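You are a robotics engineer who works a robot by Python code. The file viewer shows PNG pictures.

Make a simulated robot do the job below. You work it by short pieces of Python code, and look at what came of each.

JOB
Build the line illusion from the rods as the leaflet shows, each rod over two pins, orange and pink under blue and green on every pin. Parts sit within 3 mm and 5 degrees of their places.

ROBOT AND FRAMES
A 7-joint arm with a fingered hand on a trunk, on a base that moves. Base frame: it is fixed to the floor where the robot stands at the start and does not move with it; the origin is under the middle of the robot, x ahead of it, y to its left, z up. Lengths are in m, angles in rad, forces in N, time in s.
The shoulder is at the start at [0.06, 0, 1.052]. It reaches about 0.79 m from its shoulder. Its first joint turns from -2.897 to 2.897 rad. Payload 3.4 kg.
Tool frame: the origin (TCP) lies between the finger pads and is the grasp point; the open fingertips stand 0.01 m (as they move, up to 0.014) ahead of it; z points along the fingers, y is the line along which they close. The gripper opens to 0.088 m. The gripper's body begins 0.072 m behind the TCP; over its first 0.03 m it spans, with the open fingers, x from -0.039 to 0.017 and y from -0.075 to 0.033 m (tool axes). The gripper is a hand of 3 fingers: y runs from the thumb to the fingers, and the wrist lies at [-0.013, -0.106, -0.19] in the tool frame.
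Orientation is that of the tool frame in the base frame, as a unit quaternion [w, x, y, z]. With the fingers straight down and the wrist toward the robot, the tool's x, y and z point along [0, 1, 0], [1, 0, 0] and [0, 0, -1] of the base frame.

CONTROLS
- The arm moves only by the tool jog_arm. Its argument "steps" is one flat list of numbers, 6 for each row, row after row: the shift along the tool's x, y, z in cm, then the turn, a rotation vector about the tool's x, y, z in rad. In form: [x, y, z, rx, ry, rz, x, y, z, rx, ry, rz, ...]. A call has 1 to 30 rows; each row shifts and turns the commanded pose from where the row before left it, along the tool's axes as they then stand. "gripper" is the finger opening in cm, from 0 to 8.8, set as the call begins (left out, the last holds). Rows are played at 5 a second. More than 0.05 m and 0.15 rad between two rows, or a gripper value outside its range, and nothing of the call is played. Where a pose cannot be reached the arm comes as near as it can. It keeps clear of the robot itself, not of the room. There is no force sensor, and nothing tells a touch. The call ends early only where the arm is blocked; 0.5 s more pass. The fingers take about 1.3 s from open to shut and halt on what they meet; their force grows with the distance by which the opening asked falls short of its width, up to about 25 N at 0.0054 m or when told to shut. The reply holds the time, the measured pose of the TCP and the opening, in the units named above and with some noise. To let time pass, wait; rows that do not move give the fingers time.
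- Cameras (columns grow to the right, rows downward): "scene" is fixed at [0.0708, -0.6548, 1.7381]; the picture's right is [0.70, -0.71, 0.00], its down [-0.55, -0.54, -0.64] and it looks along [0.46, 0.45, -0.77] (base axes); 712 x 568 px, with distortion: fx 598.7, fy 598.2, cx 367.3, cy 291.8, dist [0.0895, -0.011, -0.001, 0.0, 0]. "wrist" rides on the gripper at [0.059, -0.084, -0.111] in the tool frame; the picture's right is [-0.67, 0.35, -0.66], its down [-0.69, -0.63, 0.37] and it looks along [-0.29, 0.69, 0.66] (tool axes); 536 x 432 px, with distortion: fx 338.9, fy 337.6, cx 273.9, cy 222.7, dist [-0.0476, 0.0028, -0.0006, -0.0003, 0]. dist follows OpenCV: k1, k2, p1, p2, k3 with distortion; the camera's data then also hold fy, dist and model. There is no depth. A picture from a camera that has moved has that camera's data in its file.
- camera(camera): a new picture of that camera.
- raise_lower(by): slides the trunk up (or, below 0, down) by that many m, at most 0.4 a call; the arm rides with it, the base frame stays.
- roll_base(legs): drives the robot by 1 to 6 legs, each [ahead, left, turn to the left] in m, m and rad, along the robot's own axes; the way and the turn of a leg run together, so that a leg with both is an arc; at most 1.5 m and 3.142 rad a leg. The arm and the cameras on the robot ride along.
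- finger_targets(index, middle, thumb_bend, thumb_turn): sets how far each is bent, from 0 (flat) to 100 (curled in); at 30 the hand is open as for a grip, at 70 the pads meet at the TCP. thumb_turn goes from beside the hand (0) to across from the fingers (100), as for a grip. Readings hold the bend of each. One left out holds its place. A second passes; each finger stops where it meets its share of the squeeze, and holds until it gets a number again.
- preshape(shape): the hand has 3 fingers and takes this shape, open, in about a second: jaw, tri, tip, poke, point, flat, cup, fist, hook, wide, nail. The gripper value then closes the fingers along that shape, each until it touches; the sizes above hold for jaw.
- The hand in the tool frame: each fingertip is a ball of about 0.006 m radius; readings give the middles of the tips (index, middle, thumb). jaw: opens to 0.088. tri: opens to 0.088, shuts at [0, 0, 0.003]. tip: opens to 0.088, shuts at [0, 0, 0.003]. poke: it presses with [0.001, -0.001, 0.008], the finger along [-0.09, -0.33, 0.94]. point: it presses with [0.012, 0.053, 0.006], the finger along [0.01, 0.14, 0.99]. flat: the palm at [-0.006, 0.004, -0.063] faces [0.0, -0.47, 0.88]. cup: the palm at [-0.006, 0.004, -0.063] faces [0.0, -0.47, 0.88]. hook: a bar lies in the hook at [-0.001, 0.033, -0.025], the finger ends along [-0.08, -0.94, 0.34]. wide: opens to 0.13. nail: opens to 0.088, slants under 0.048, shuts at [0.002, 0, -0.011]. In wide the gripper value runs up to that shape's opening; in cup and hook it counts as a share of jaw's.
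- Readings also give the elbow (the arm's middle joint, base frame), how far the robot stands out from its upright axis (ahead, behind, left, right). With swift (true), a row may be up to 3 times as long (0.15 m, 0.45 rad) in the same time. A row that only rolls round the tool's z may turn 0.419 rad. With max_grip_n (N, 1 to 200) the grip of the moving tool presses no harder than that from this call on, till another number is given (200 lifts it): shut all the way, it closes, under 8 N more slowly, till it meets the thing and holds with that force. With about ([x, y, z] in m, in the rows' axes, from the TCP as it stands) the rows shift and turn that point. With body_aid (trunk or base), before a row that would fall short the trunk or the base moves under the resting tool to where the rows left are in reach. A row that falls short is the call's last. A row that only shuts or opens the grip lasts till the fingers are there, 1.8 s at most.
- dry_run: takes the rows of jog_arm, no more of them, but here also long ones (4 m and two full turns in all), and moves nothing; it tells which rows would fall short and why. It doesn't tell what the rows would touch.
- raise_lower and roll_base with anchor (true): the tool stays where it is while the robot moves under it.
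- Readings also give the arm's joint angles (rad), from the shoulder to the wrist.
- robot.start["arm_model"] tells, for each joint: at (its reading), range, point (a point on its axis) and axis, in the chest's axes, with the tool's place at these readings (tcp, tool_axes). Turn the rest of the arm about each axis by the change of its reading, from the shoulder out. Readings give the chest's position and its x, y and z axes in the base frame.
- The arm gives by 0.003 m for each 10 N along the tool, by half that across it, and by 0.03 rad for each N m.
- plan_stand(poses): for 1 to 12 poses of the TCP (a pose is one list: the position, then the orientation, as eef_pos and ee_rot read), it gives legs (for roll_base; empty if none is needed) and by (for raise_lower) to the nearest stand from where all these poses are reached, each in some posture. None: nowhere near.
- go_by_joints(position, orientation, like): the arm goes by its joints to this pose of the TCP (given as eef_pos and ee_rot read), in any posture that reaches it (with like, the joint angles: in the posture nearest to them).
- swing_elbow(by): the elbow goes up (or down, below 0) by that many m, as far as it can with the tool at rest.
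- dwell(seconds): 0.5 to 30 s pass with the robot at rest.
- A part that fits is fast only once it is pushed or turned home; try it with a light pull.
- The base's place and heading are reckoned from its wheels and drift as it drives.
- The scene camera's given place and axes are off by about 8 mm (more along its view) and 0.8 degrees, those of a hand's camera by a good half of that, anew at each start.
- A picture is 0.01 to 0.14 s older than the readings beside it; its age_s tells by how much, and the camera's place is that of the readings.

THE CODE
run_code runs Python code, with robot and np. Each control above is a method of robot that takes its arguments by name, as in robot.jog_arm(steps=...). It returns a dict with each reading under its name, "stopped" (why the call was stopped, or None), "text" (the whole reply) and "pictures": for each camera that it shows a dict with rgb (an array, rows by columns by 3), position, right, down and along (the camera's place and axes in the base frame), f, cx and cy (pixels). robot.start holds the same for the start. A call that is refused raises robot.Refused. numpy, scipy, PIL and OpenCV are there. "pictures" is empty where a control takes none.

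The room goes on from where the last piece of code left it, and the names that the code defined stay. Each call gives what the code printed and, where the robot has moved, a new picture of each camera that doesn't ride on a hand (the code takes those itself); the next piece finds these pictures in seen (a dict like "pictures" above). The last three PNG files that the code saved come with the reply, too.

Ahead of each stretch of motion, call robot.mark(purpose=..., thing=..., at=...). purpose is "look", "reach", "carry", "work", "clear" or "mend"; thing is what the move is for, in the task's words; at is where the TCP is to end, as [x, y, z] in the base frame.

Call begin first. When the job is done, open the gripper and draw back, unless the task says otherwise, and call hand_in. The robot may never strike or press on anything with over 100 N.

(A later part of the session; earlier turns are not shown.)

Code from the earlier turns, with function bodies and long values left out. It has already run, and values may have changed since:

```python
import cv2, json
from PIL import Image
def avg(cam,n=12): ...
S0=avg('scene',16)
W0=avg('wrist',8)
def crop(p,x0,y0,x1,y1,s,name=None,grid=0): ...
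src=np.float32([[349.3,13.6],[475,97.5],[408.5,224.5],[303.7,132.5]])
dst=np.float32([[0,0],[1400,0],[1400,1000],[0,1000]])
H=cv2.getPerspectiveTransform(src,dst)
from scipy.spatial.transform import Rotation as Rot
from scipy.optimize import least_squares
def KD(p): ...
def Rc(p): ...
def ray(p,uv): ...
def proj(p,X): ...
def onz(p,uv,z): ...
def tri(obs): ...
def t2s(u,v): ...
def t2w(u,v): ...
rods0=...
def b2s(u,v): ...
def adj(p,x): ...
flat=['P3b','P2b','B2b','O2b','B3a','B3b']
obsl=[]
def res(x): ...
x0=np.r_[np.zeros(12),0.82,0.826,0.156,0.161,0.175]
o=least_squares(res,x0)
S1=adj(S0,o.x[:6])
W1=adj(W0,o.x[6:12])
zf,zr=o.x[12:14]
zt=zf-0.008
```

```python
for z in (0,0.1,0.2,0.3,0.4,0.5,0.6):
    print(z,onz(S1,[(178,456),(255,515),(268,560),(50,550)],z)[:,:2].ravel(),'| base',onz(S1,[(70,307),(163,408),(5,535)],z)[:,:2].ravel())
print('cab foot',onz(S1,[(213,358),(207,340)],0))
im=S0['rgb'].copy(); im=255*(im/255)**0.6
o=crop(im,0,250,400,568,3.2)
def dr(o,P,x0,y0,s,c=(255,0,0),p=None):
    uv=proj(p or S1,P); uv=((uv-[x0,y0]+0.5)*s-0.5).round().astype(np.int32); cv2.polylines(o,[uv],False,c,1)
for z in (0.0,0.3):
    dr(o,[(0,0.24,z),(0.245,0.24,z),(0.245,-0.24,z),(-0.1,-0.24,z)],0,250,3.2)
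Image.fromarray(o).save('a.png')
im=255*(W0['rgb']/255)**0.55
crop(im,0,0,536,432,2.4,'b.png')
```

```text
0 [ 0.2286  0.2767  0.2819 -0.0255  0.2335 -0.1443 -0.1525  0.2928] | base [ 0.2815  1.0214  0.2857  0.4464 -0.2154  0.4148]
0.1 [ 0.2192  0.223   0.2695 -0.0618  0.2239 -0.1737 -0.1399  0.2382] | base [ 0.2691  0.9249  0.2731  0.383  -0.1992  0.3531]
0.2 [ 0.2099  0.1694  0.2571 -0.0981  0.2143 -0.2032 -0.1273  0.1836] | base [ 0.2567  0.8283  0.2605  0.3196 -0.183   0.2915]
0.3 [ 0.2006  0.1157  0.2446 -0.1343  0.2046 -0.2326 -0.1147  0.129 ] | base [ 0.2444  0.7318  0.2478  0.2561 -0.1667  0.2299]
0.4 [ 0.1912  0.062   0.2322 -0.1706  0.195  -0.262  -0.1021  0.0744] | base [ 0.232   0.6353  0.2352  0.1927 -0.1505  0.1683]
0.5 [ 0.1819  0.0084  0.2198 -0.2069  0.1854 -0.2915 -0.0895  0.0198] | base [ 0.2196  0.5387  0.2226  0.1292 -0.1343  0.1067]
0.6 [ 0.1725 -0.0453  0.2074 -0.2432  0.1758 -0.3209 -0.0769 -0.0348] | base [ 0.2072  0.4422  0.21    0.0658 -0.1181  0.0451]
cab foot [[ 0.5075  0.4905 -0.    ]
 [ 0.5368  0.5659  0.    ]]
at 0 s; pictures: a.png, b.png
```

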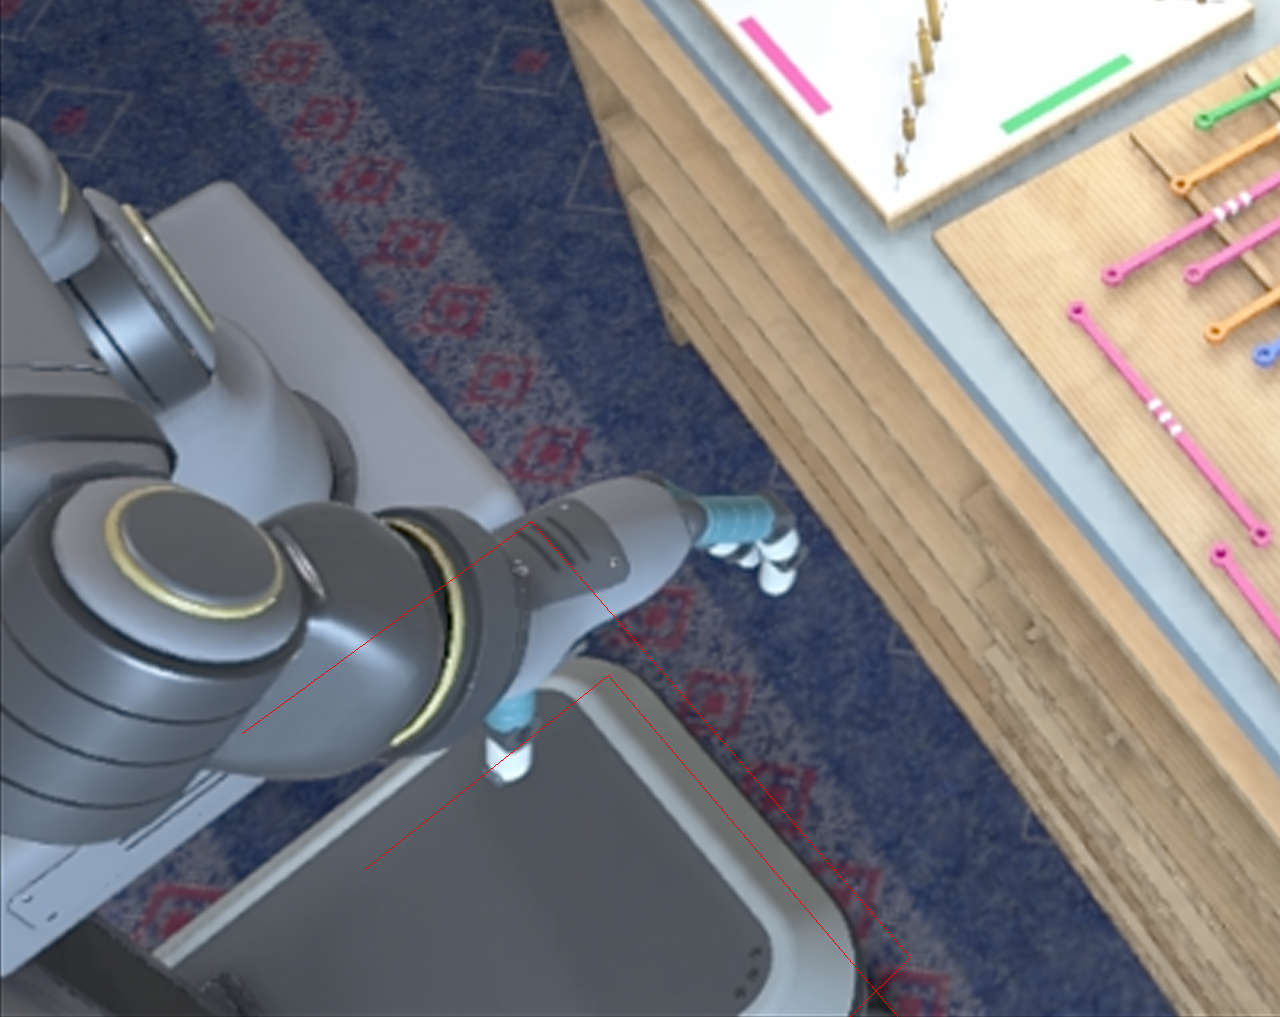

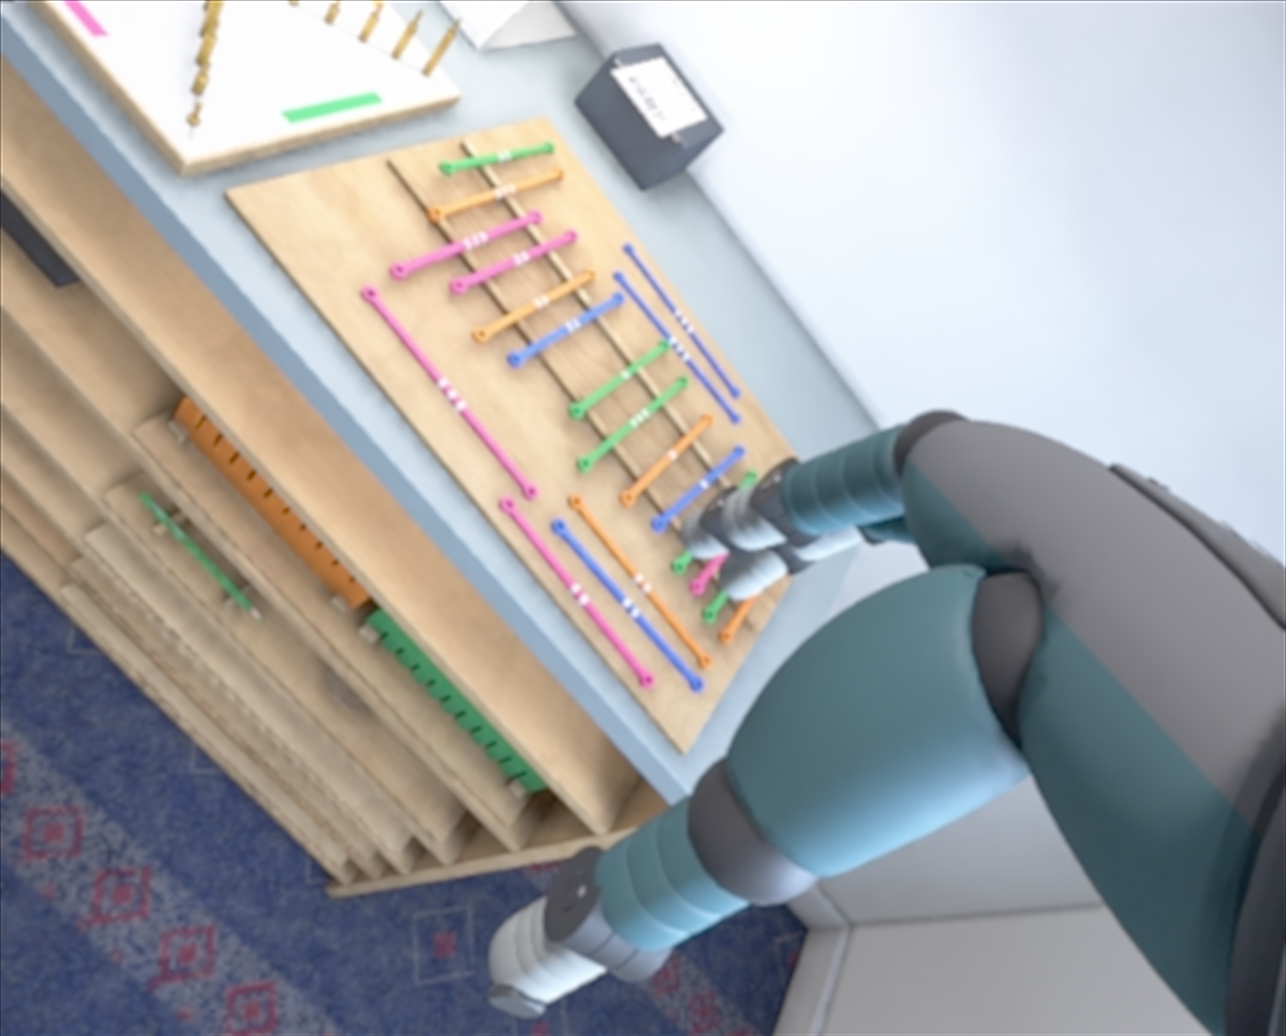

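```python
AM=robot.start['arm_model']
qa=np.array(AM['at']); rng=np.array(AM['range']); PT=np.array(AM['point']); AX=np.array(AM['axis']); AX/=np.linalg.norm(AX,axis=1)[:,None]
T0R=np.array(AM['tool_axes']).T; T0p=np.array(AM['tcp'])
def rodr(a,t):
    K=np.array([[0,-a[2],a[1]],[a[2],0,-a[0]],[-a[1],a[0],0]]); return np.eye(3)+np.sin(t)*K+(1-np.cos(t))*K@K
def fk(q,jac=False):
    R=np.eye(3); t=np.zeros(3); ax=[];pt=[]
    for i in range(7):
        ax.append(R@AX[i]); pt.append(R@PT[i]+t)
        Ri=rodr(AX[i],q[i]-qa[i]); ti=PT[i]-Ri@PT[i]
        t=R@ti+t; R=R@Ri
    p=R@T0p+t; Rt=R@T0R
    if jac:
        ax=np.array(ax);pt=np.array(pt)
        return p,Rt,np.r_[np.cross(ax,p-pt).T,ax.T],pt
    return p,Rt
def Ryaw(psi):
    a=np.radians(psi); return np.array([[-np.sin(a),np.cos(a),0],[np.cos(a),np.sin(a),0],[0,0,-1]]).T
def quat(R):
    q=Rot.from_matrix(R).as_quat(); return [q[3],q[0],q[1],q[2]]
def Rq(q): return Rot.from_quat([q[1],q[2],q[3],q[0]]).as_matrix()
mid=rng.mean(1); half=(rng[:,1]-rng[:,0])/2
def ik(p,R,q0,it=60):
    q=q0.copy()
    for i in range(it):
        pp,RR,J,_=fk(q,True); e=np.r_[p-pp,0.3*Rot.from_matrix(R@RR.T).as_rotvec()]; J[3:]*=0.3
        Ji=J.T@np.linalg.inv(J@J.T+1e-4*np.eye(6)); g=-((q-mid)/half)**3*0.2
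        dq=Ji@e+((np.eye(7)-Ji@J)@g if i<it-15 else 0); m=np.abs(dq).max()
        if m>0.3: dq*=0.3/m
        q=np.clip(q+dq,rng[:,0],rng[:,1])
    pp,RR=fk(q); return q,np.linalg.norm(p-pp)+0.3*np.linalg.norm(Rot.from_matrix(R@RR.T).as_rotvec())
p,R,J,pt=fk(qa,True); print(pt)
wr=p+R@np.array([-0.013,-0.106,-0.19]); print(wr)
best=0
for e in np.linspace(0.035,1,30):
    q=qa.copy(); q[3]=e; p,R=fk(q); w_=p+R@np.array([-0.013,-0.106,-0.19]); print(round(e,2),round(np.linalg.norm(w_-[0.061,0,0]),3),end='; ')
# poses
bc=np.array([0.5984,0.0654]); bth=-6.8
def pin(arm,k):
    ang=np.radians(bth+{'A':45,'B':-45,'C':-135,'D':135}[arm]); r=0.165-0.0275*k if arm in 'AC' else 0.055+0.0275*k
    return bc+r*np.array([np.cos(ang),np.sin(ang)])
ends={'O':'AB','G':'BC','P':'CD','B':'DA'}
for c in ends:
    for k in range(5):
        a,b=pin(ends[c][0],k),pin(ends[c][1],k); d=b-a; print(c,k,(a+b)/2,round((np.degrees(np.arctan2(d[1],d[0])))%180-90,1))
```

```text
[[ 0.0608 -0.0001 -0.1532]
 [ 0.061  -0.0001  0.0003]
 [ 0.061  -0.0004  0.0784]
 [ 0.0585 -0.0355  0.2605]
 [ 0.0508 -0.1368  0.2873]
 [ 0.0348 -0.3469  0.2716]
 [ 0.0768 -0.3469  0.2157]]
[ 0.0347 -0.3472  0.2718]
0.04 0.573; 0.07 0.574; 0.1 0.574; 0.13 0.575; 0.17 0.575; 0.2 0.576; 0.23 0.576; 0.27 0.576; 0.3 0.575; 0.33 0.575; 0.37 0.575; 0.4 0.574; 0.43 0.573; 0.47 0.572; 0.5 0.571; 0.53 0.57; 0.57 0.568; 0.6 0.567; 0.63 0.565; 0.67 0.563; 0.7 0.561; 0.73 0.559; 0.77 0.556; 0.8 0.554; 0.83 0.551; 0.87 0.548; 0.9 0.545; 0.93 0.542; 0.97 0.539; 1.0 0.535; O 0 [0.6802 0.0948] -33.4
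O 1 [0.6779 0.0755] -20.8
O 2 [0.6756 0.0562] -6.8
O 3 [0.6733 0.0369] 7.2
O 4 [0.671  0.0176] 19.8
G 0 [ 0.5506 -0.0072] -70.2
G 1 [ 0.5699 -0.0095] -82.8
G 2 [ 0.5892 -0.0118] 83.2
G 3 [ 0.6085 -0.0141] 69.2
G 4 [ 0.6278 -0.0164] 56.6
P 0 [0.5166 0.036 ] -33.4
P 1 [0.5189 0.0553] -20.8
P 2 [0.5212 0.0746] -6.8
P 3 [0.5235 0.0939] 7.2
P 4 [0.5258 0.1132] 19.8
B 0 [0.6462 0.138 ] -70.2
B 1 [0.6269 0.1403] -82.8
B 2 [0.6076 0.1426] 83.2
B 3 [0.5883 0.1449] 69.2
B 4 [0.569  0.1472] 56.6
at 0 s; pictures: none, as the robot has not moved
```

```python
th=np.radians(-7.5); nrm=np.array([np.cos(th),np.sin(th)]); lat=np.array([-np.sin(th),np.cos(th)])
rodc={}
for k,v in rods0.items():
    z=zf if k in flat else zr
    X=onz(S1,[t2s(*v[0]),t2s(*v[1])],z); d=X[1]-X[0]; rodc[k]=(X.mean(0),np.degrees(np.arctan2(d[1],d[0]))+90)
def stretch(b,c,psi,z=0.83,zs=1.052):
    w_=np.r_[c[:2],z]+Ryaw(psi)@np.array([-0.013,-0.106,-0.19]); s=np.r_[b+0.061*nrm,zs]; return np.linalg.norm(w_-s)
for s in (-0.10,-0.14,-0.18):
    b=0.14*nrm+s*lat; print('stand',b)
    print(' '.join(f"{k}:{stretch(b,c,ps):.3f}/{stretch(b,c,ps-180):.3f}" for k,(c,ps) in rodc.items()))
    for c in ends:
        out=[]
        for k in range(5):
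            a,b_=pin(ends[c][0],k),pin(ends[c][1],k); d=b_-a; ps=(np.degrees(np.arctan2(d[1],d[0])))%180-90
            if c in 'GB' and ps<0: ps+=180
            out.append(f"{stretch(b,(a+b_)/2,ps):.3f}/{stretch(b,(a+b_)/2,ps-180):.3f}")
        print(c,out)
b=0.14*nrm-0.14*lat
Rb=Rot.from_euler('z',th).as_matrix()
def tochest(p,R,b=b,zs=1.052): return Rb.T@(np.array(p)-np.r_[b,zs]),Rb.T@R
for nm,c,pss in (('mid',(0.59,-0.3),(-120,-99,-50,0,50,81,110)),('right',(0.56,-0.56),(-99,-50,0)),('green',(0.59,-0.01),(-123,-97,-70,0,57,83,110)),('blue',(0.61,0.14),(-70,0,57,83,110)),('near',(0.41,-0.43),(-10,))):
    for ps in pss:
        q,e=ik(*tochest(np.r_[c,0.82],Ryaw(ps)),np.array([0,1,0,1,0,1,0.]),100); print(nm,ps,q.round(2),round(e,4))
```

```text
stand [ 0.1257 -0.1174]
G2a:0.525/0.531 O3a:0.503/0.489 P3a:0.440/0.412 P2a:0.478/0.438 O2a:0.478/0.418 B2a:0.501/0.431 G1:0.543/0.450 G3a:0.542/0.436 O1:0.571/0.450 B1:0.597/0.478 G2b:0.614/0.475 P1:0.629/0.485 G3b:0.645/0.495 O3b:0.661/0.507 P3b:0.222/0.412 P2b:0.321/0.454 B2b:0.373/0.494 O2b:0.379/0.515 B3a:0.498/0.685 B3b:0.520/0.719
O ['0.481/0.615', '0.450/0.622', '0.425/0.624', '0.408/0.621', '0.402/0.612']
G ['0.414/0.383', '0.411/0.421', '0.405/0.460', '0.398/0.498', '0.396/0.531']
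P ['0.316/0.442', '0.310/0.464', '0.305/0.486', '0.305/0.506', '0.311/0.522']
B ['0.536/0.547', '0.495/0.556', '0.453/0.565', '0.413/0.569', '0.380/0.567']
stand [ 0.1205 -0.1571]
G2a:0.521/0.543 O3a:0.496/0.500 P3a:0.430/0.422 P2a:0.466/0.445 O2a:0.464/0.422 B2a:0.485/0.432 G1:0.523/0.446 G3a:0.520/0.428 O1:0.547/0.439 B1:0.571/0.465 G2b:0.587/0.458 P1:0.601/0.467 G3b:0.617/0.475 O3b:0.632/0.486 P3b:0.204/0.404 P2b:0.287/0.432 B2b:0.339/0.471 O2b:0.347/0.494 B3a:0.483/0.676 B3b:0.508/0.711
O ['0.508/0.633', '0.476/0.639', '0.447/0.642', '0.428/0.639', '0.418/0.630']
G ['0.423/0.410', '0.420/0.447', '0.412/0.485', '0.406/0.521', '0.404/0.552']
P ['0.347/0.459', '0.341/0.484', '0.336/0.508', '0.335/0.530', '0.341/0.549']
B ['0.555/0.578', '0.514/0.587', '0.473/0.595', '0.435/0.600', '0.405/0.598']
stand [ 0.1153 -0.1967]
G2a:0.520/0.558 O3a:0.493/0.514 P3a:0.424/0.436 P2a:0.458/0.455 O2a:0.452/0.429 B2a:0.471/0.437 G1:0.506/0.445 G3a:0.500/0.424 O1:0.525/0.431 B1:0.547/0.454 G2b:0.562/0.445 P1:0.575/0.451 G3b:0.589/0.458 O3b:0.604/0.467 P3b:0.192/0.400 P2b:0.254/0.413 B2b:0.306/0.451 O2b:0.316/0.474 B3a:0.471/0.670 B3b:0.498/0.705
O ['0.537/0.652', '0.503/0.658', '0.473/0.661', '0.450/0.659', '0.437/0.650']
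G ['0.436/0.440', '0.431/0.475', '0.424/0.511', '0.418/0.546', '0.416/0.575']
P ['0.380/0.478', '0.374/0.506', '0.368/0.533', '0.367/0.557', '0.372/0.577']
B ['0.575/0.609', '0.536/0.619', '0.496/0.627', '0.460/0.631', '0.432/0.629']
mid -120 [-0.73  1.11 -0.97  1.57  0.29  1.07  1.8 ] 0.0
mid -99 [-0.83  1.03 -0.99  1.77  0.23  0.76  1.54] 0.0
mid -50 [-0.69  0.69 -0.81  2.13  0.08  0.04  0.79] 0.0
mid 0 [ 0.91  0.61  0.63  2.13 -0.06 -0.05 -0.54] 0.0
mid 50 [ 1.15  0.96  0.9   1.76 -0.09  0.63 -1.46] 0.0
mid 81 [ 1.01  1.12  0.91  1.45 -0.21  1.08 -1.8 ] 0.0
mid 110 [ 0.82  1.22  0.88  1.18 -0.32  1.44 -2.14] 0.0
right -99 [ 0.02  1.06 -0.75  1.4   0.06  0.58  1.18] 0.0
right -50 [ 0.62  0.77 -0.09  1.63  0.15  0.1  -0.06] 0.0
right 0 [ 1.2   1.01  0.53  1.33  0.23  0.56 -1.27] 0.0
green -123 [-1.07  1.23 -0.85  1.11  0.4   1.59  2.37] 0.0
green -97 [-1.25  1.14 -0.88  1.36  0.27  1.29  2.04] 0.0
green -70 [-1.39  1.01 -0.88  1.64  0.12  0.91  1.75] 0.0
green 0 [-1.14  0.59 -0.62  2.14  0.1  -0.06  0.48] 0.0
green 57 [ 0.44  0.79  0.84  2.   -0.11  0.17 -0.91] 0.0
green 83 [ 0.5   0.98  0.94  1.78 -0.18  0.55 -1.31] 0.0
green 110 [ 0.38  1.11  0.94  1.52 -0.23  0.96 -1.66] 0.0
blue -70 [-1.2   1.31 -0.66  0.78  0.05  1.42  1.97] 0.0
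blue 0 [-1.31  0.85 -0.57  1.66 -0.22  0.28  1.07] 0.0
blue 57 [-0.22  0.83  0.53  1.66 -0.08  0.18 -0.57] 0.0
blue 83 [-0.06  1.03  0.75  1.45 -0.07  0.52 -1.12] 0.0
blue 110 [-0.14  1.2   0.76  1.1  -0.06  0.97 -1.54] 0.0
near -10 [ 2.    0.71  1.03  2.34 -0.12  0.08 -1.03] 0.0
at 0 s; pictures: none, as the robot has not moved
```

```python
b=0.14*nrm-0.13*lat
h=-th/2; v=np.array([[np.cos(h),-np.sin(h)],[np.sin(h),np.cos(h)]])@b
robot.mark(purpose='reach',thing='long orange rod',at=[0.216,-0.496,1.133])
r=robot.roll_base(legs=[[float(v[0]),float(v[1]),float(th)]])
print(r['text']); print(r['pictures'].keys())
V=[]
def look(n=6,tag=''):
    p=avg('wrist',n); p['tag']=tag; p['state']={k:v for k,v in last.items() if k not in('pictures','text')}; V.append(p); return p
last=r
ps=[robot.camera(camera='wrist') for i in range(6)]
print(ps[0].keys())
for q in ps: q=q['pictures']['wrist']; print(q['position'],q['along'],q['right'])
w=look(8,'stand'); crop(w,0,0,536,432,2.4,'a.png')
```

```text
clock: 1.8
eef_pos: [0.2125, -0.4964, 1.1334]
ee_rot: [0.001, 0.754, 0.657, 0.0]
finger_gap: 0.0876
shape: jaw
bend: [30.0, 30.0, 30.0, 97.0]
fingertips: [[0.0047, 0.0492, 0.0014], [-0.0082, 0.0497, 0.0027], [0.0, -0.0494, 0.0009]]
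joint angles: [1.63, 0.005, -0.016, 1.642, 0.644, 1.557, -1.677]
elbow: [0.1721, -0.1896, 1.3121]
trunk travel left (down, up): [-0.525, 0.065]
robot x, y, heading: [0.1241, -0.1441, -0.136]
stands out: [0.259, 0.264, 0.258, 0.385]
chest position: [0.1199, -0.1467, 1.0515]
chest axes: [[0.9905, -0.1374, 0.0008], [0.1374, 0.9905, 0.0], [-0.0008, 0.0001, 1.0]]
dict_keys([])
dict_keys(['stopped', 'text', 'taken', 'pictures'])
[ 0.136  -0.4268  1.2432] [ 0.6505 -0.3782 -0.6587] [ 0.2506 -0.7118  0.6562]
[ 0.136  -0.4268  1.2432] [ 0.6505 -0.3782 -0.6587] [ 0.2506 -0.7118  0.6562]
[ 0.136  -0.4268  1.2432] [ 0.6505 -0.3782 -0.6587] [ 0.2506 -0.7118  0.6562]
[ 0.136  -0.4268  1.2432] [ 0.6505 -0.3782 -0.6587] [ 0.2506 -0.7118  0.6562]
[ 0.136  -0.4268  1.2432] [ 0.6505 -0.3782 -0.6587] [ 0.2506 -0.7118  0.6562]
[ 0.136  -0.4268  1.2432] [ 0.6505 -0.3782 -0.6587] [ 0.2506 -0.7118  0.6562]
at 2 s; pictures: scene, a.png
```

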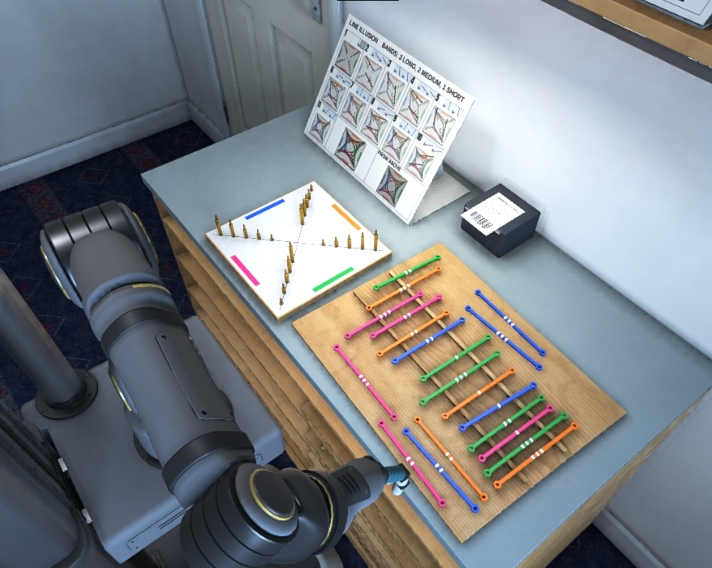

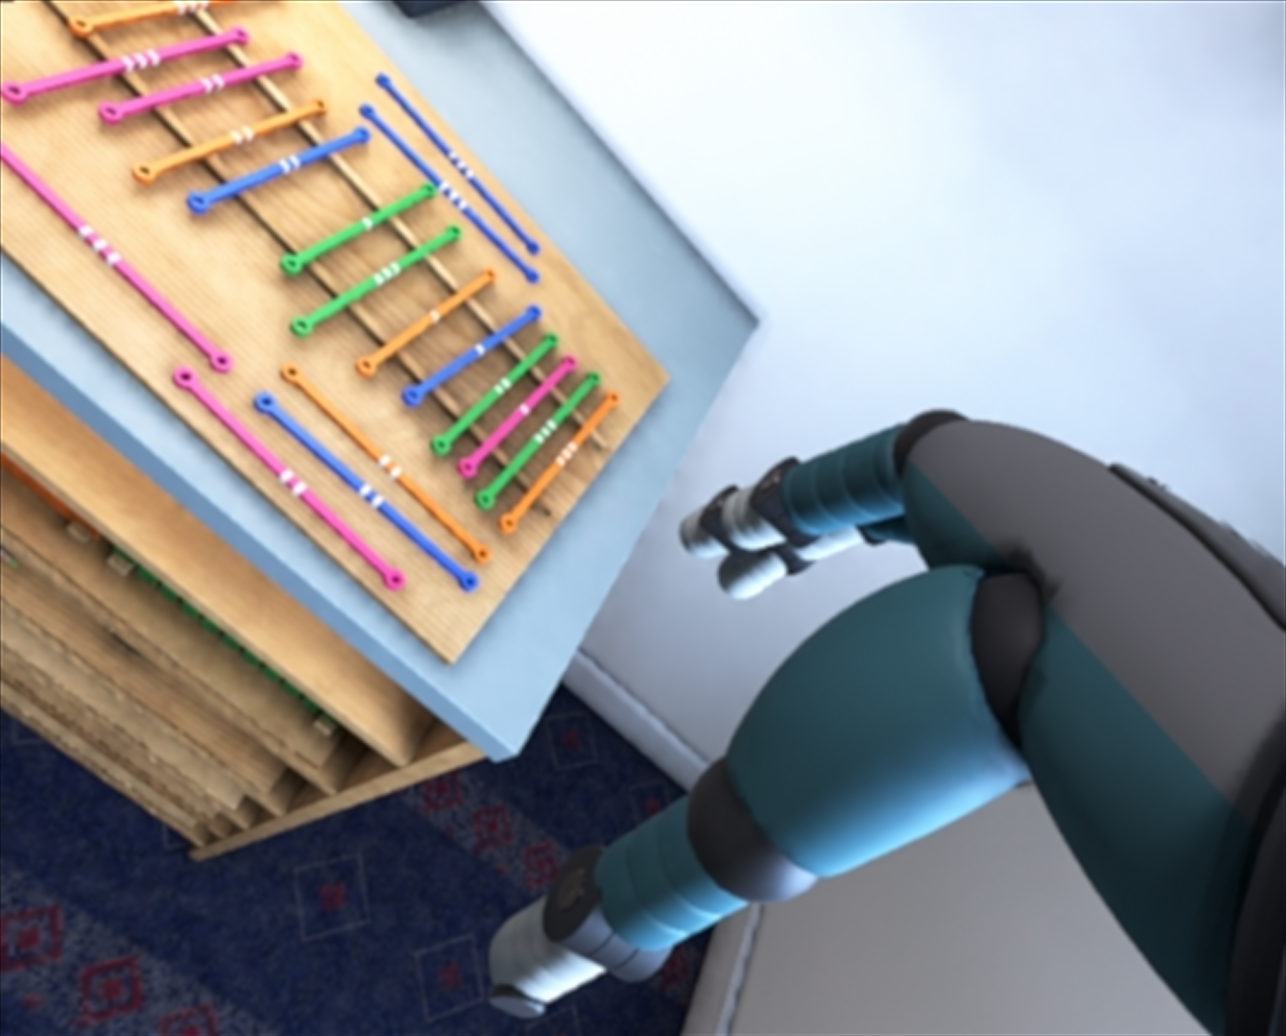

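```python
from scipy.interpolate import CubicSpline, PchipInterpolator
def meas(r): return np.array(r['eef_pos']),Rq(r['ee_rot'])
def yawof(R): return np.degrees(np.arctan2(R[1,1],R[0,1]))
class C: pass
cmd=C(); cmd.p,cmd.R=meas(last); cmd.R=Ryaw(yawof(cmd.R))
LOG=[]
def rows_for(poses):
    p,R=cmd.p.copy(),cmd.R.copy(); rows=[]
    for pn,Rn in poses:
        rows+=list(100*(R.T@(pn-p)))+list(Rot.from_matrix(R.T@Rn).as_rotvec()); p,R=pn,Rn
    return [float(x) for x in rows]
def play(poses,**kw):
    global last
    for i in range(0,len(poses),30):
        ch=poses[i:i+30]
        r=robot.jog_arm(steps=rows_for(ch),**(kw if i==0 else {})); last=r
        cmd.p,cmd.R=np.array(ch[-1][0],float),ch[-1][1]
        p,R=meas(r); e=(p-cmd.p)*1000; er=np.degrees(Rot.from_matrix(R@cmd.R.T).as_rotvec())
        LOG.append((cmd.p.copy(),cmd.R.copy(),p,R))
        print('t',r['clock'],'at',p,'yaw %.2f'%yawof(R),'err mm',e.round(1),'deg',er.round(2),'gap',r['finger_gap'],'stop',r['stopped'])
        if r['stopped'] or np.abs(e).max()>8:
            print(r['text']); raise RuntimeError('move fell short')
    return r
def path(wps,v=0.04,w=0.13,ease=True,R_end=None):
    """wps: list of (xyz,yaw); smooth path from the commanded pose"""
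    y0=yawof(cmd.R); P=np.array([np.r_[cmd.p,y0]]+[np.r_[a,b_] for a,b_ in wps])
    seg=np.maximum(np.linalg.norm(np.diff(P[:,:3],axis=0),axis=1)/v,np.abs(np.radians(np.diff(P[:,3])))/w)+1e-6
    s=np.r_[0,np.cumsum(seg)]; f=PchipInterpolator(s,P) 
    ss=np.linspace(0,s[-1],400); Q=f(ss)
    d=np.maximum(np.linalg.norm(np.diff(Q[:,:3],axis=0),axis=1)/v,np.abs(np.radians(np.diff(Q[:,3])))/w); L=np.r_[0,np.cumsum(d)]
    if ease and L[-1]>1.2:
        n=int(np.ceil(L[-1]+1)); wt=np.ones(n); wt[0]=0.55; wt[-1]=0.45
    else:
        n=max(1,int(np.ceil(L[-1]))); wt=np.ones(n)
    u=np.cumsum(wt)/wt.sum()
    Q=f(np.interp(u*L[-1],L+1e-9*np.arange(400),ss)); Q[-1]=P[-1]
    # carry tilt from present to R_end
    t0=Rot.from_matrix(Ryaw(y0).T@cmd.R).as_rotvec(); t1=np.zeros(3) if R_end is None else Rot.from_matrix(Ryaw(P[-1,3]).T@R_end).as_rotvec()
    return [(q[:3].copy(),Ryaw(q[3])@Rot.from_rotvec(t0+(t1-t0)*a).as_matrix()) for q,a in zip(Q,u)]
full=path([((0.40,-0.51,1.0),-40),((0.52,-0.55,0.92),-80),((0.562,-0.565,0.86),-99.5)])
print(len(full)); print(robot.dry_run(steps=rows_for(full))['text'])
robot.mark(purpose='reach',thing='long orange rod',at=[0.562,-0.565,0.82])
play(path([((0.40,-0.49,0.99),-35)]),gripper=1.4)
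print(last['text'])
w=look(8,'a1'); crop(w,0,0,536,432,2.4,'a.png')
```

```text
15
every row is in reach
fingertips at the last pose, as now bent (base frame): [[0.56, -0.615, 0.858], [0.546, -0.614, 0.857], [0.571, -0.516, 0.859]]
t 4.0 at [ 0.3991 -0.4904  0.9911] yaw -35.13 err mm [-0.9 -0.4  1.1] deg [-0.15 -0.21 -0.13] gap 0.0128 stop None
clock: 4.0
eef_pos: [0.3991, -0.4904, 0.9911]
ee_rot: [0.002, 0.888, 0.461, 0.001]
finger_gap: 0.0128
shape: jaw
bend: [64.0, 64.0, 64.0, 100.0]
fingertips: [[0.0057, 0.0132, 0.0034], [-0.0094, 0.0129, 0.0036], [0.0005, -0.014, 0.003]]
joint angles: [1.316, -0.026, 0.295, 2.145, 0.668, 0.546, -1.04]
elbow: [0.1909, -0.1803, 1.3126]
joints allow a turn about the tool's z of: [0.175, -2.967]
trunk travel left (down, up): [-0.525, 0.065]
robot x, y, heading: [0.1241, -0.1439, -0.136]
stands out: [0.362, 0.264, 0.258, 0.338]
chest position: [0.12, -0.1464, 1.0515]
chest axes: [[0.9905, -0.1373, 0.0006], [0.1373, 0.9905, -0.0001], [-0.0006, 0.0002, 1.0]]
at 4 s; pictures: scene, a.png
```

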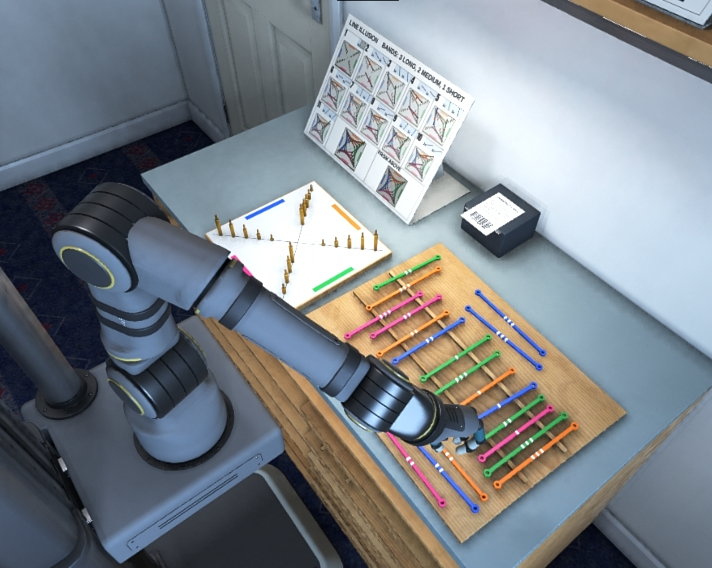

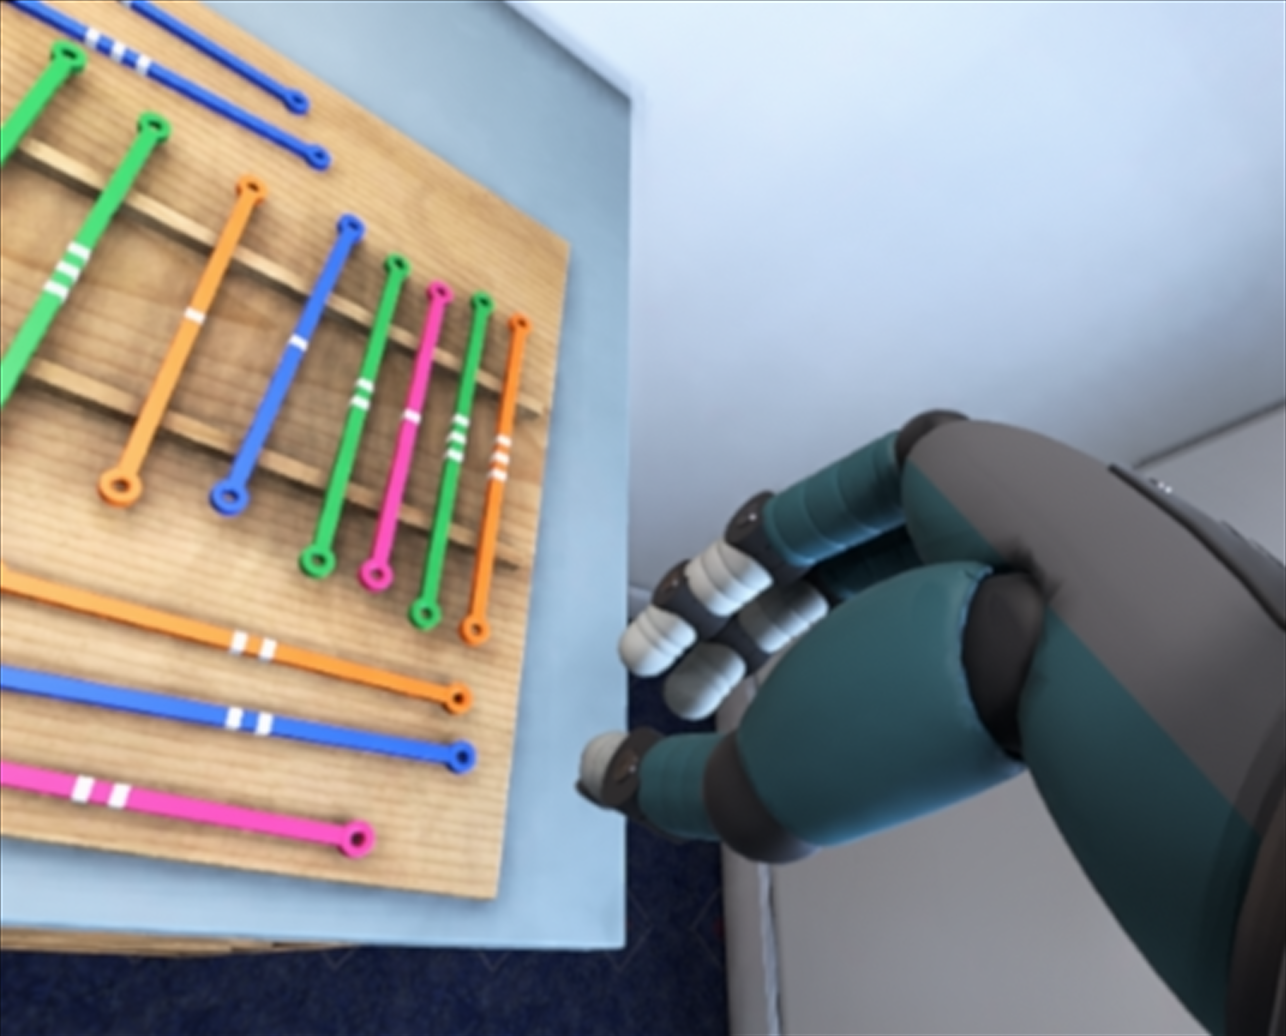

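```python
play(path([((0.51,-0.52,0.90),-72)]))
w=look(8,'a2'); crop(w,0,0,536,432,2.4,'a.png')
crop(V[1],20,170,220,370,6,'b.png',10)
```

```text
t 5.7 at [ 0.5088 -0.5214  0.8996] yaw -71.94 err mm [-1.2 -1.4 -0.4] deg [-0.11 -0.02  0.06] gap 0.0128 stop None
at 6 s; pictures: scene, a.png, b.png
```

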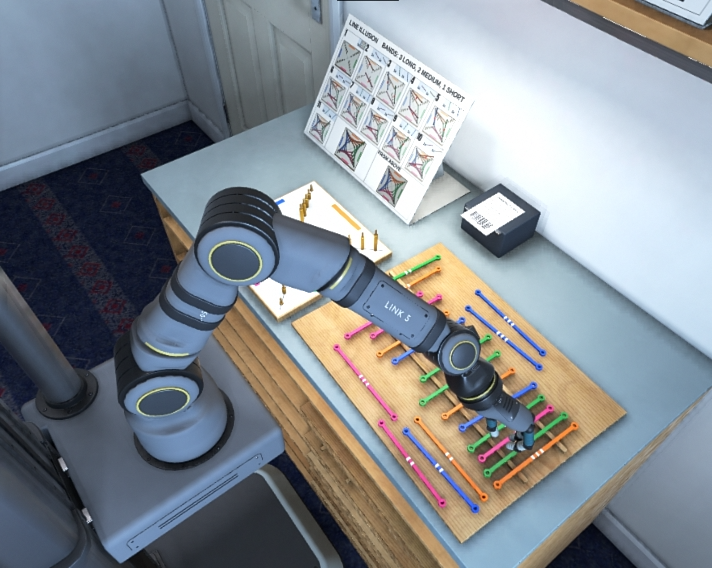

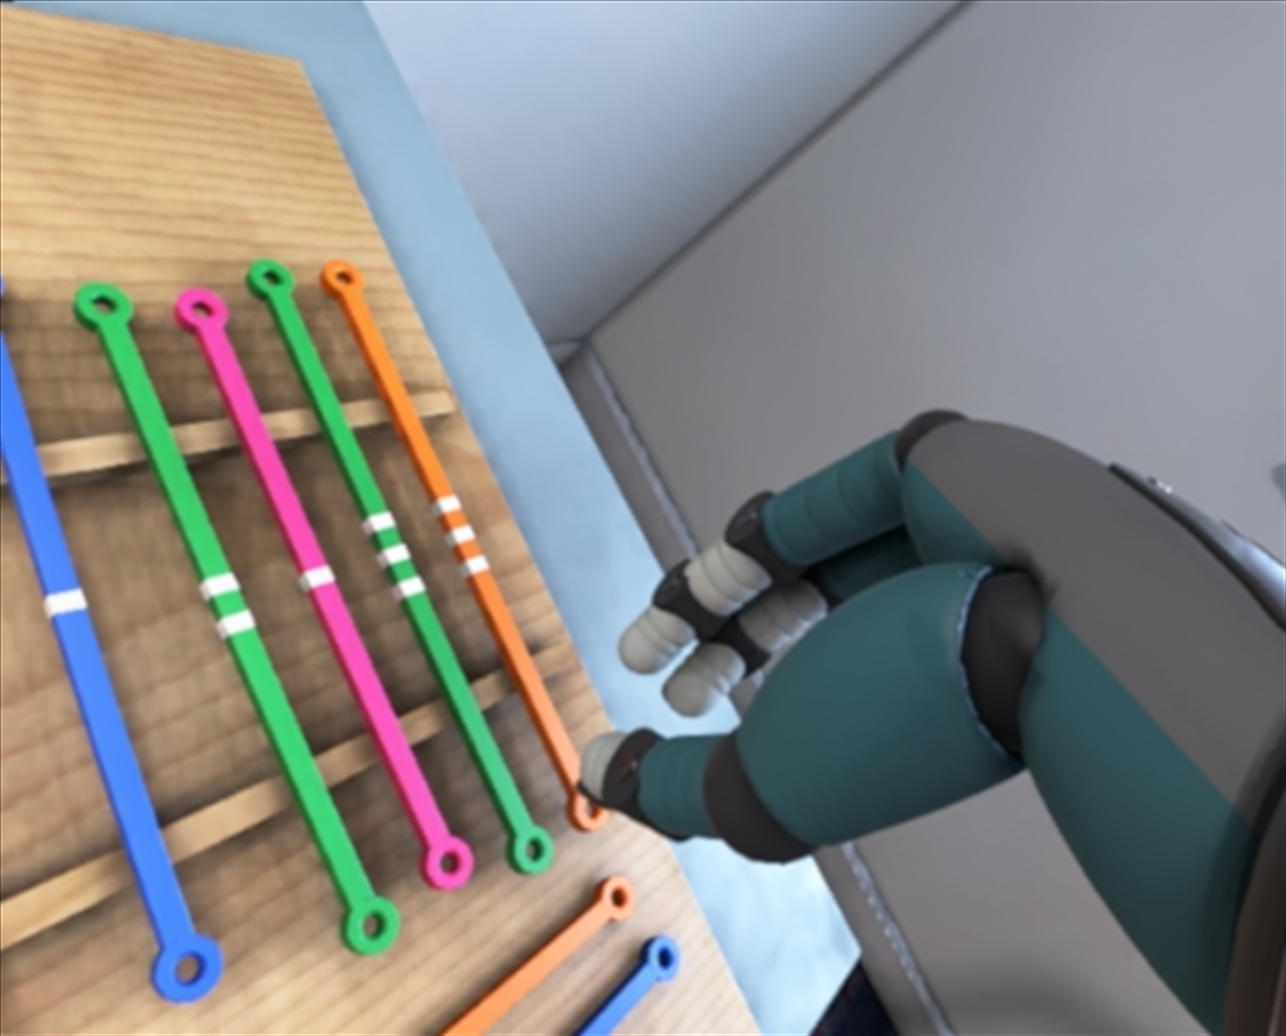

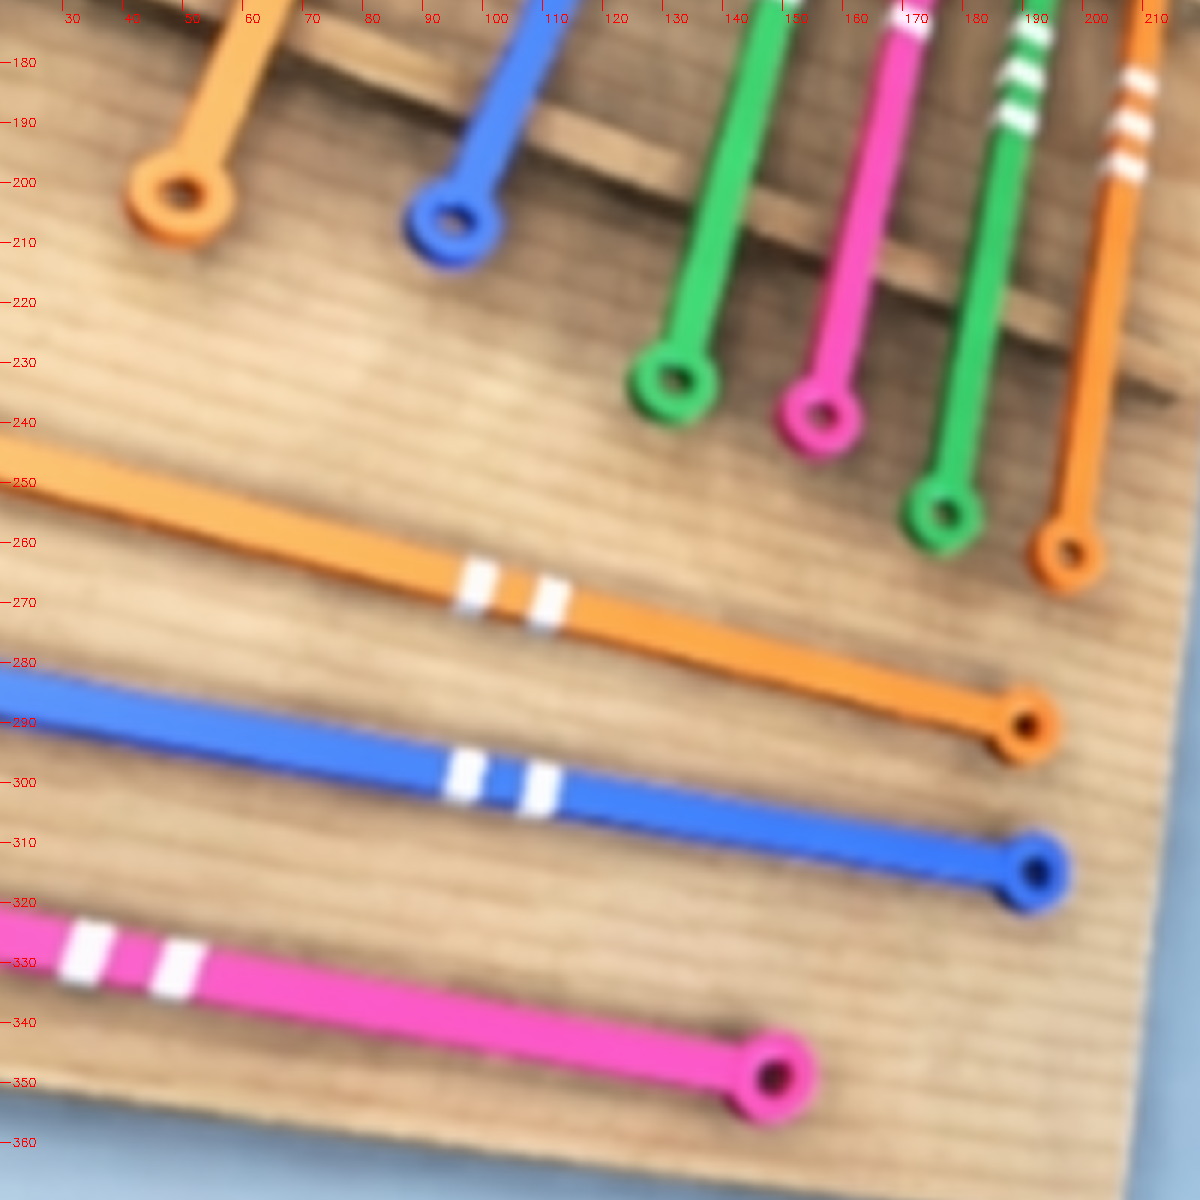

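```python
from scipy.ndimage import gaussian_filter
G=dict(Ro=0.0065,Ri=0.003,w=0.003,h=0.003)
_rays={}
def camrays(p):
    key=p['rgb'].shape
    if key not in _rays:
        Hh,Ww=key[:2]; u,v=np.meshgrid(np.arange(Ww),np.arange(Hh)); K,D=KD(p)
        n=cv2.undistortPoints(np.c_[u.ravel(),v.ravel()].astype(float).reshape(-1,1,2),K,D).reshape(Hh,Ww,2)
        _rays[key]=np.dstack([n,np.ones((Hh,Ww))])
    return _rays[key]
def soft(sd):
    gy,gx=np.gradient(sd); g=np.hypot(gx,gy); g=np.maximum(g,0.6*np.median(g)); return np.clip(0.5-sd/g,0,1)
def ringmaps(p,D,X,F,g):
    o=F.T@(p['position']-X); d=D@F; sds=[]
    for z in np.linspace(g['h']/2,-g['h']/2,5):
        t=(z-o[2])/d[...,2]; x=o[0]+t*d[...,0]; y=o[1]+t*d[...,1]; r=np.hypot(x,y)
        sd=np.maximum(np.minimum(r-g['Ro'],np.maximum(np.abs(y)-g['w'],-x)),g['Ri']-r); sds.append(sd)
        if len(sds)==1: rt=r
        if len(sds)==3: rm=r
    top=soft(sds[0]); any_=np.maximum(soft(np.min(sds,0)),top)
    return top,any_,rt,rm
def frame(u,n=(0,0,1)):
    u=np.array(u,float); u/=np.linalg.norm(u); y=np.cross(n,u); y/=np.linalg.norm(y); return np.c_[u,y,np.cross(u,y)]
def fitring(p,X,u,sig=1.0,g=None,search=3,free=False,n=(0,0,1),mask=None,rad=0.0105,Fq=None):
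    g=dict(g or G); X=np.array(X,float); F=frame(u,n); uv=proj(p,X)[0]; Rm=Rc(p); dep=(X-p['position'])@Rm[:,2]
    if dep<0.03: return None
    m=dep/p['f']; Hh,Ww=p['rgb'].shape[:2]; rp=rad/m
    if not(0.45*rp<uv[0]<Ww-0.45*rp and 0.45*rp<uv[1]<Hh-0.45*rp): return None
    r=int(rp*1.25+search+3); x0,x1=max(0,int(uv[0])-r),min(Ww,int(uv[0])+r+1); y0,y1=max(0,int(uv[1])-r),min(Hh,int(uv[1])+r+1)
    D=camrays(p)[y0:y1,x0:x1]@Rm.T; I=p['rgb'][y0:y1,x0:x1]; yy,xx=np.mgrid[y0:y1,x0:x1]
    mk=np.ones(I.shape[:2],bool) if mask is None else ~mask[y0:y1,x0:x1]
    def pos(s): return X+m*(Rm[:,0]*s[0]+Rm[:,1]*s[1])
    def rs(s,sel,ret=False):
        gg=g; sg=sig
        if len(s)>2: gg=dict(Ro=s[2]*1e-3,Ri=s[3]*1e-3,w=s[4]*1e-3,h=s[5]*1e-3); sg=s[6]
        top,an,rt,rm=ringmaps(p,D,pos(s),F,gg); hole=(1-an)*(rt<(gg['Ro']+gg['Ri'])/2); bg=1-an-hole
        B=[gaussian_filter(a,sg,mode='nearest') for a in (top,an-top,hole,bg)]
        A=np.stack(B+[B[3]*(xx-uv[0])/r,B[3]*(yy-uv[1])/r],-1)[sel]; Y=I[sel]
        # side colour leans to a darker top colour, the hole to the ground
        reg=np.array([[0.7,-1,0,0,0,0],[0,0,1,-0.7,0,0],[0,0,0,0,.5,0],[0,0,0,0,0,.5]])*np.array([[1.5],[0.3],[1],[1]])
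        c=np.linalg.lstsq(np.r_[A,reg],np.r_[Y,np.zeros((4,3))],rcond=None)[0]
        e=np.r_[Y-A@c,-reg@c]; lum=e.mean(1,keepdims=True); e=e-0.6*lum
        return (e,c,Y) if ret else e.ravel()
    def selat(s): return (ringmaps(p,D,pos(s),F,g)[3]<rad)&mk
    s=np.zeros(2)
    if search>0:
        st=max(1.5,0.0015/m); gr=np.arange(-int(search/st),int(search/st)+1)*st; best=1e18
        for a in gr:
            for b_ in gr:
                sel=selat((a,b_))
                if sel.sum()<20: continue
                e,c,Y=rs(np.array([a,b_]),sel,True); Yc=Y-Y.mean(0); Yc=Yc-0.6*Yc.mean(1,keepdims=True); sc=(e**2).sum()/(Yc**2).sum()
                if sc<best: best=sc; s=np.array([a,b_],float)
    for it in range(2):
        sel=selat(s[:2])
        if sel.sum()<20: return None
        if free and it==1: s=np.r_[s,g['Ro']*1e3,g['Ri']*1e3,g['w']*1e3,g['h']*1e3,sig]
        s=least_squares(lambda z:rs(z-10,sel),s+10,diff_step=0.01,loss='soft_l1',f_scale=10,max_nfev=15).x-10
    e,c,Y=rs(s,sel,True); Yc=Y-Y.mean(0); Yc=Yc-0.6*Yc.mean(1,keepdims=True)
    return dict(uv=proj(p,pos(s))[0],q=float(np.sqrt((e**2).sum()/(Yc**2).sum())),s=s,col=c[0],m=m)
# first guess of eye positions
E={}
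for k,v in rods0.items():
    E[k]=onz(S1,[t2s(*v[0]),t2s(*v[1])],zf if k in flat else zr)
OBS={}
import time; t0=time.time()
for k in E:
    for i in (0,1):
        f=fitring(S1,E[k][i],E[k][1-i]-E[k][i],sig=0.8,search=1.5); OBS[('S',k,i)]=f
print(time.time()-t0,[round(f['q'],2) for f in OBS.values()])
def show(p,pts,name,s=2.4,box=None):
    box=box or (0,0,p['rgb'].shape[1],p['rgb'].shape[0]); o=crop(p,*box,s)
    for uv,c in pts:
        u,v=(np.array(uv)-box[:2]+0.5)*s-0.5
        if abs(u)<5000 and abs(v)<5000: cv2.drawMarker(o,(int(round(u)),int(round(v))),c,cv2.MARKER_CROSS,9,1)
    if name: Image.fromarray(o).save(name)
    return o
show(S1,[(f['uv'],(0,0,0)) for f in OBS.values()],'a.png',4,(320,240,600,530))
for j in (1,2):
    show(V[j],[(proj(V[j],E[k][i])[0],(0,0,0)) for k in E for i in (0,1)],f'b{j}.png',1.6)
```

```text
4.115085601806641 [0.34, 0.35, 0.56, 0.51, 0.33, 0.39, 0.37, 0.42, 0.44, 0.46, 0.24, 0.29, 0.36, 0.38, 0.35, 0.34, 0.39, 0.38, 0.23, 0.25, 0.31, 0.32, 0.26, 0.27, 0.27, 0.27, 0.27, 0.25, 0.3, 0.34, 0.28, 0.3, 0.2, 0.18, 0.39, 0.31, 0.24, 0.22, 0.26, 0.24]
at 6 s; pictures: a.png, b1.png, b2.png
```

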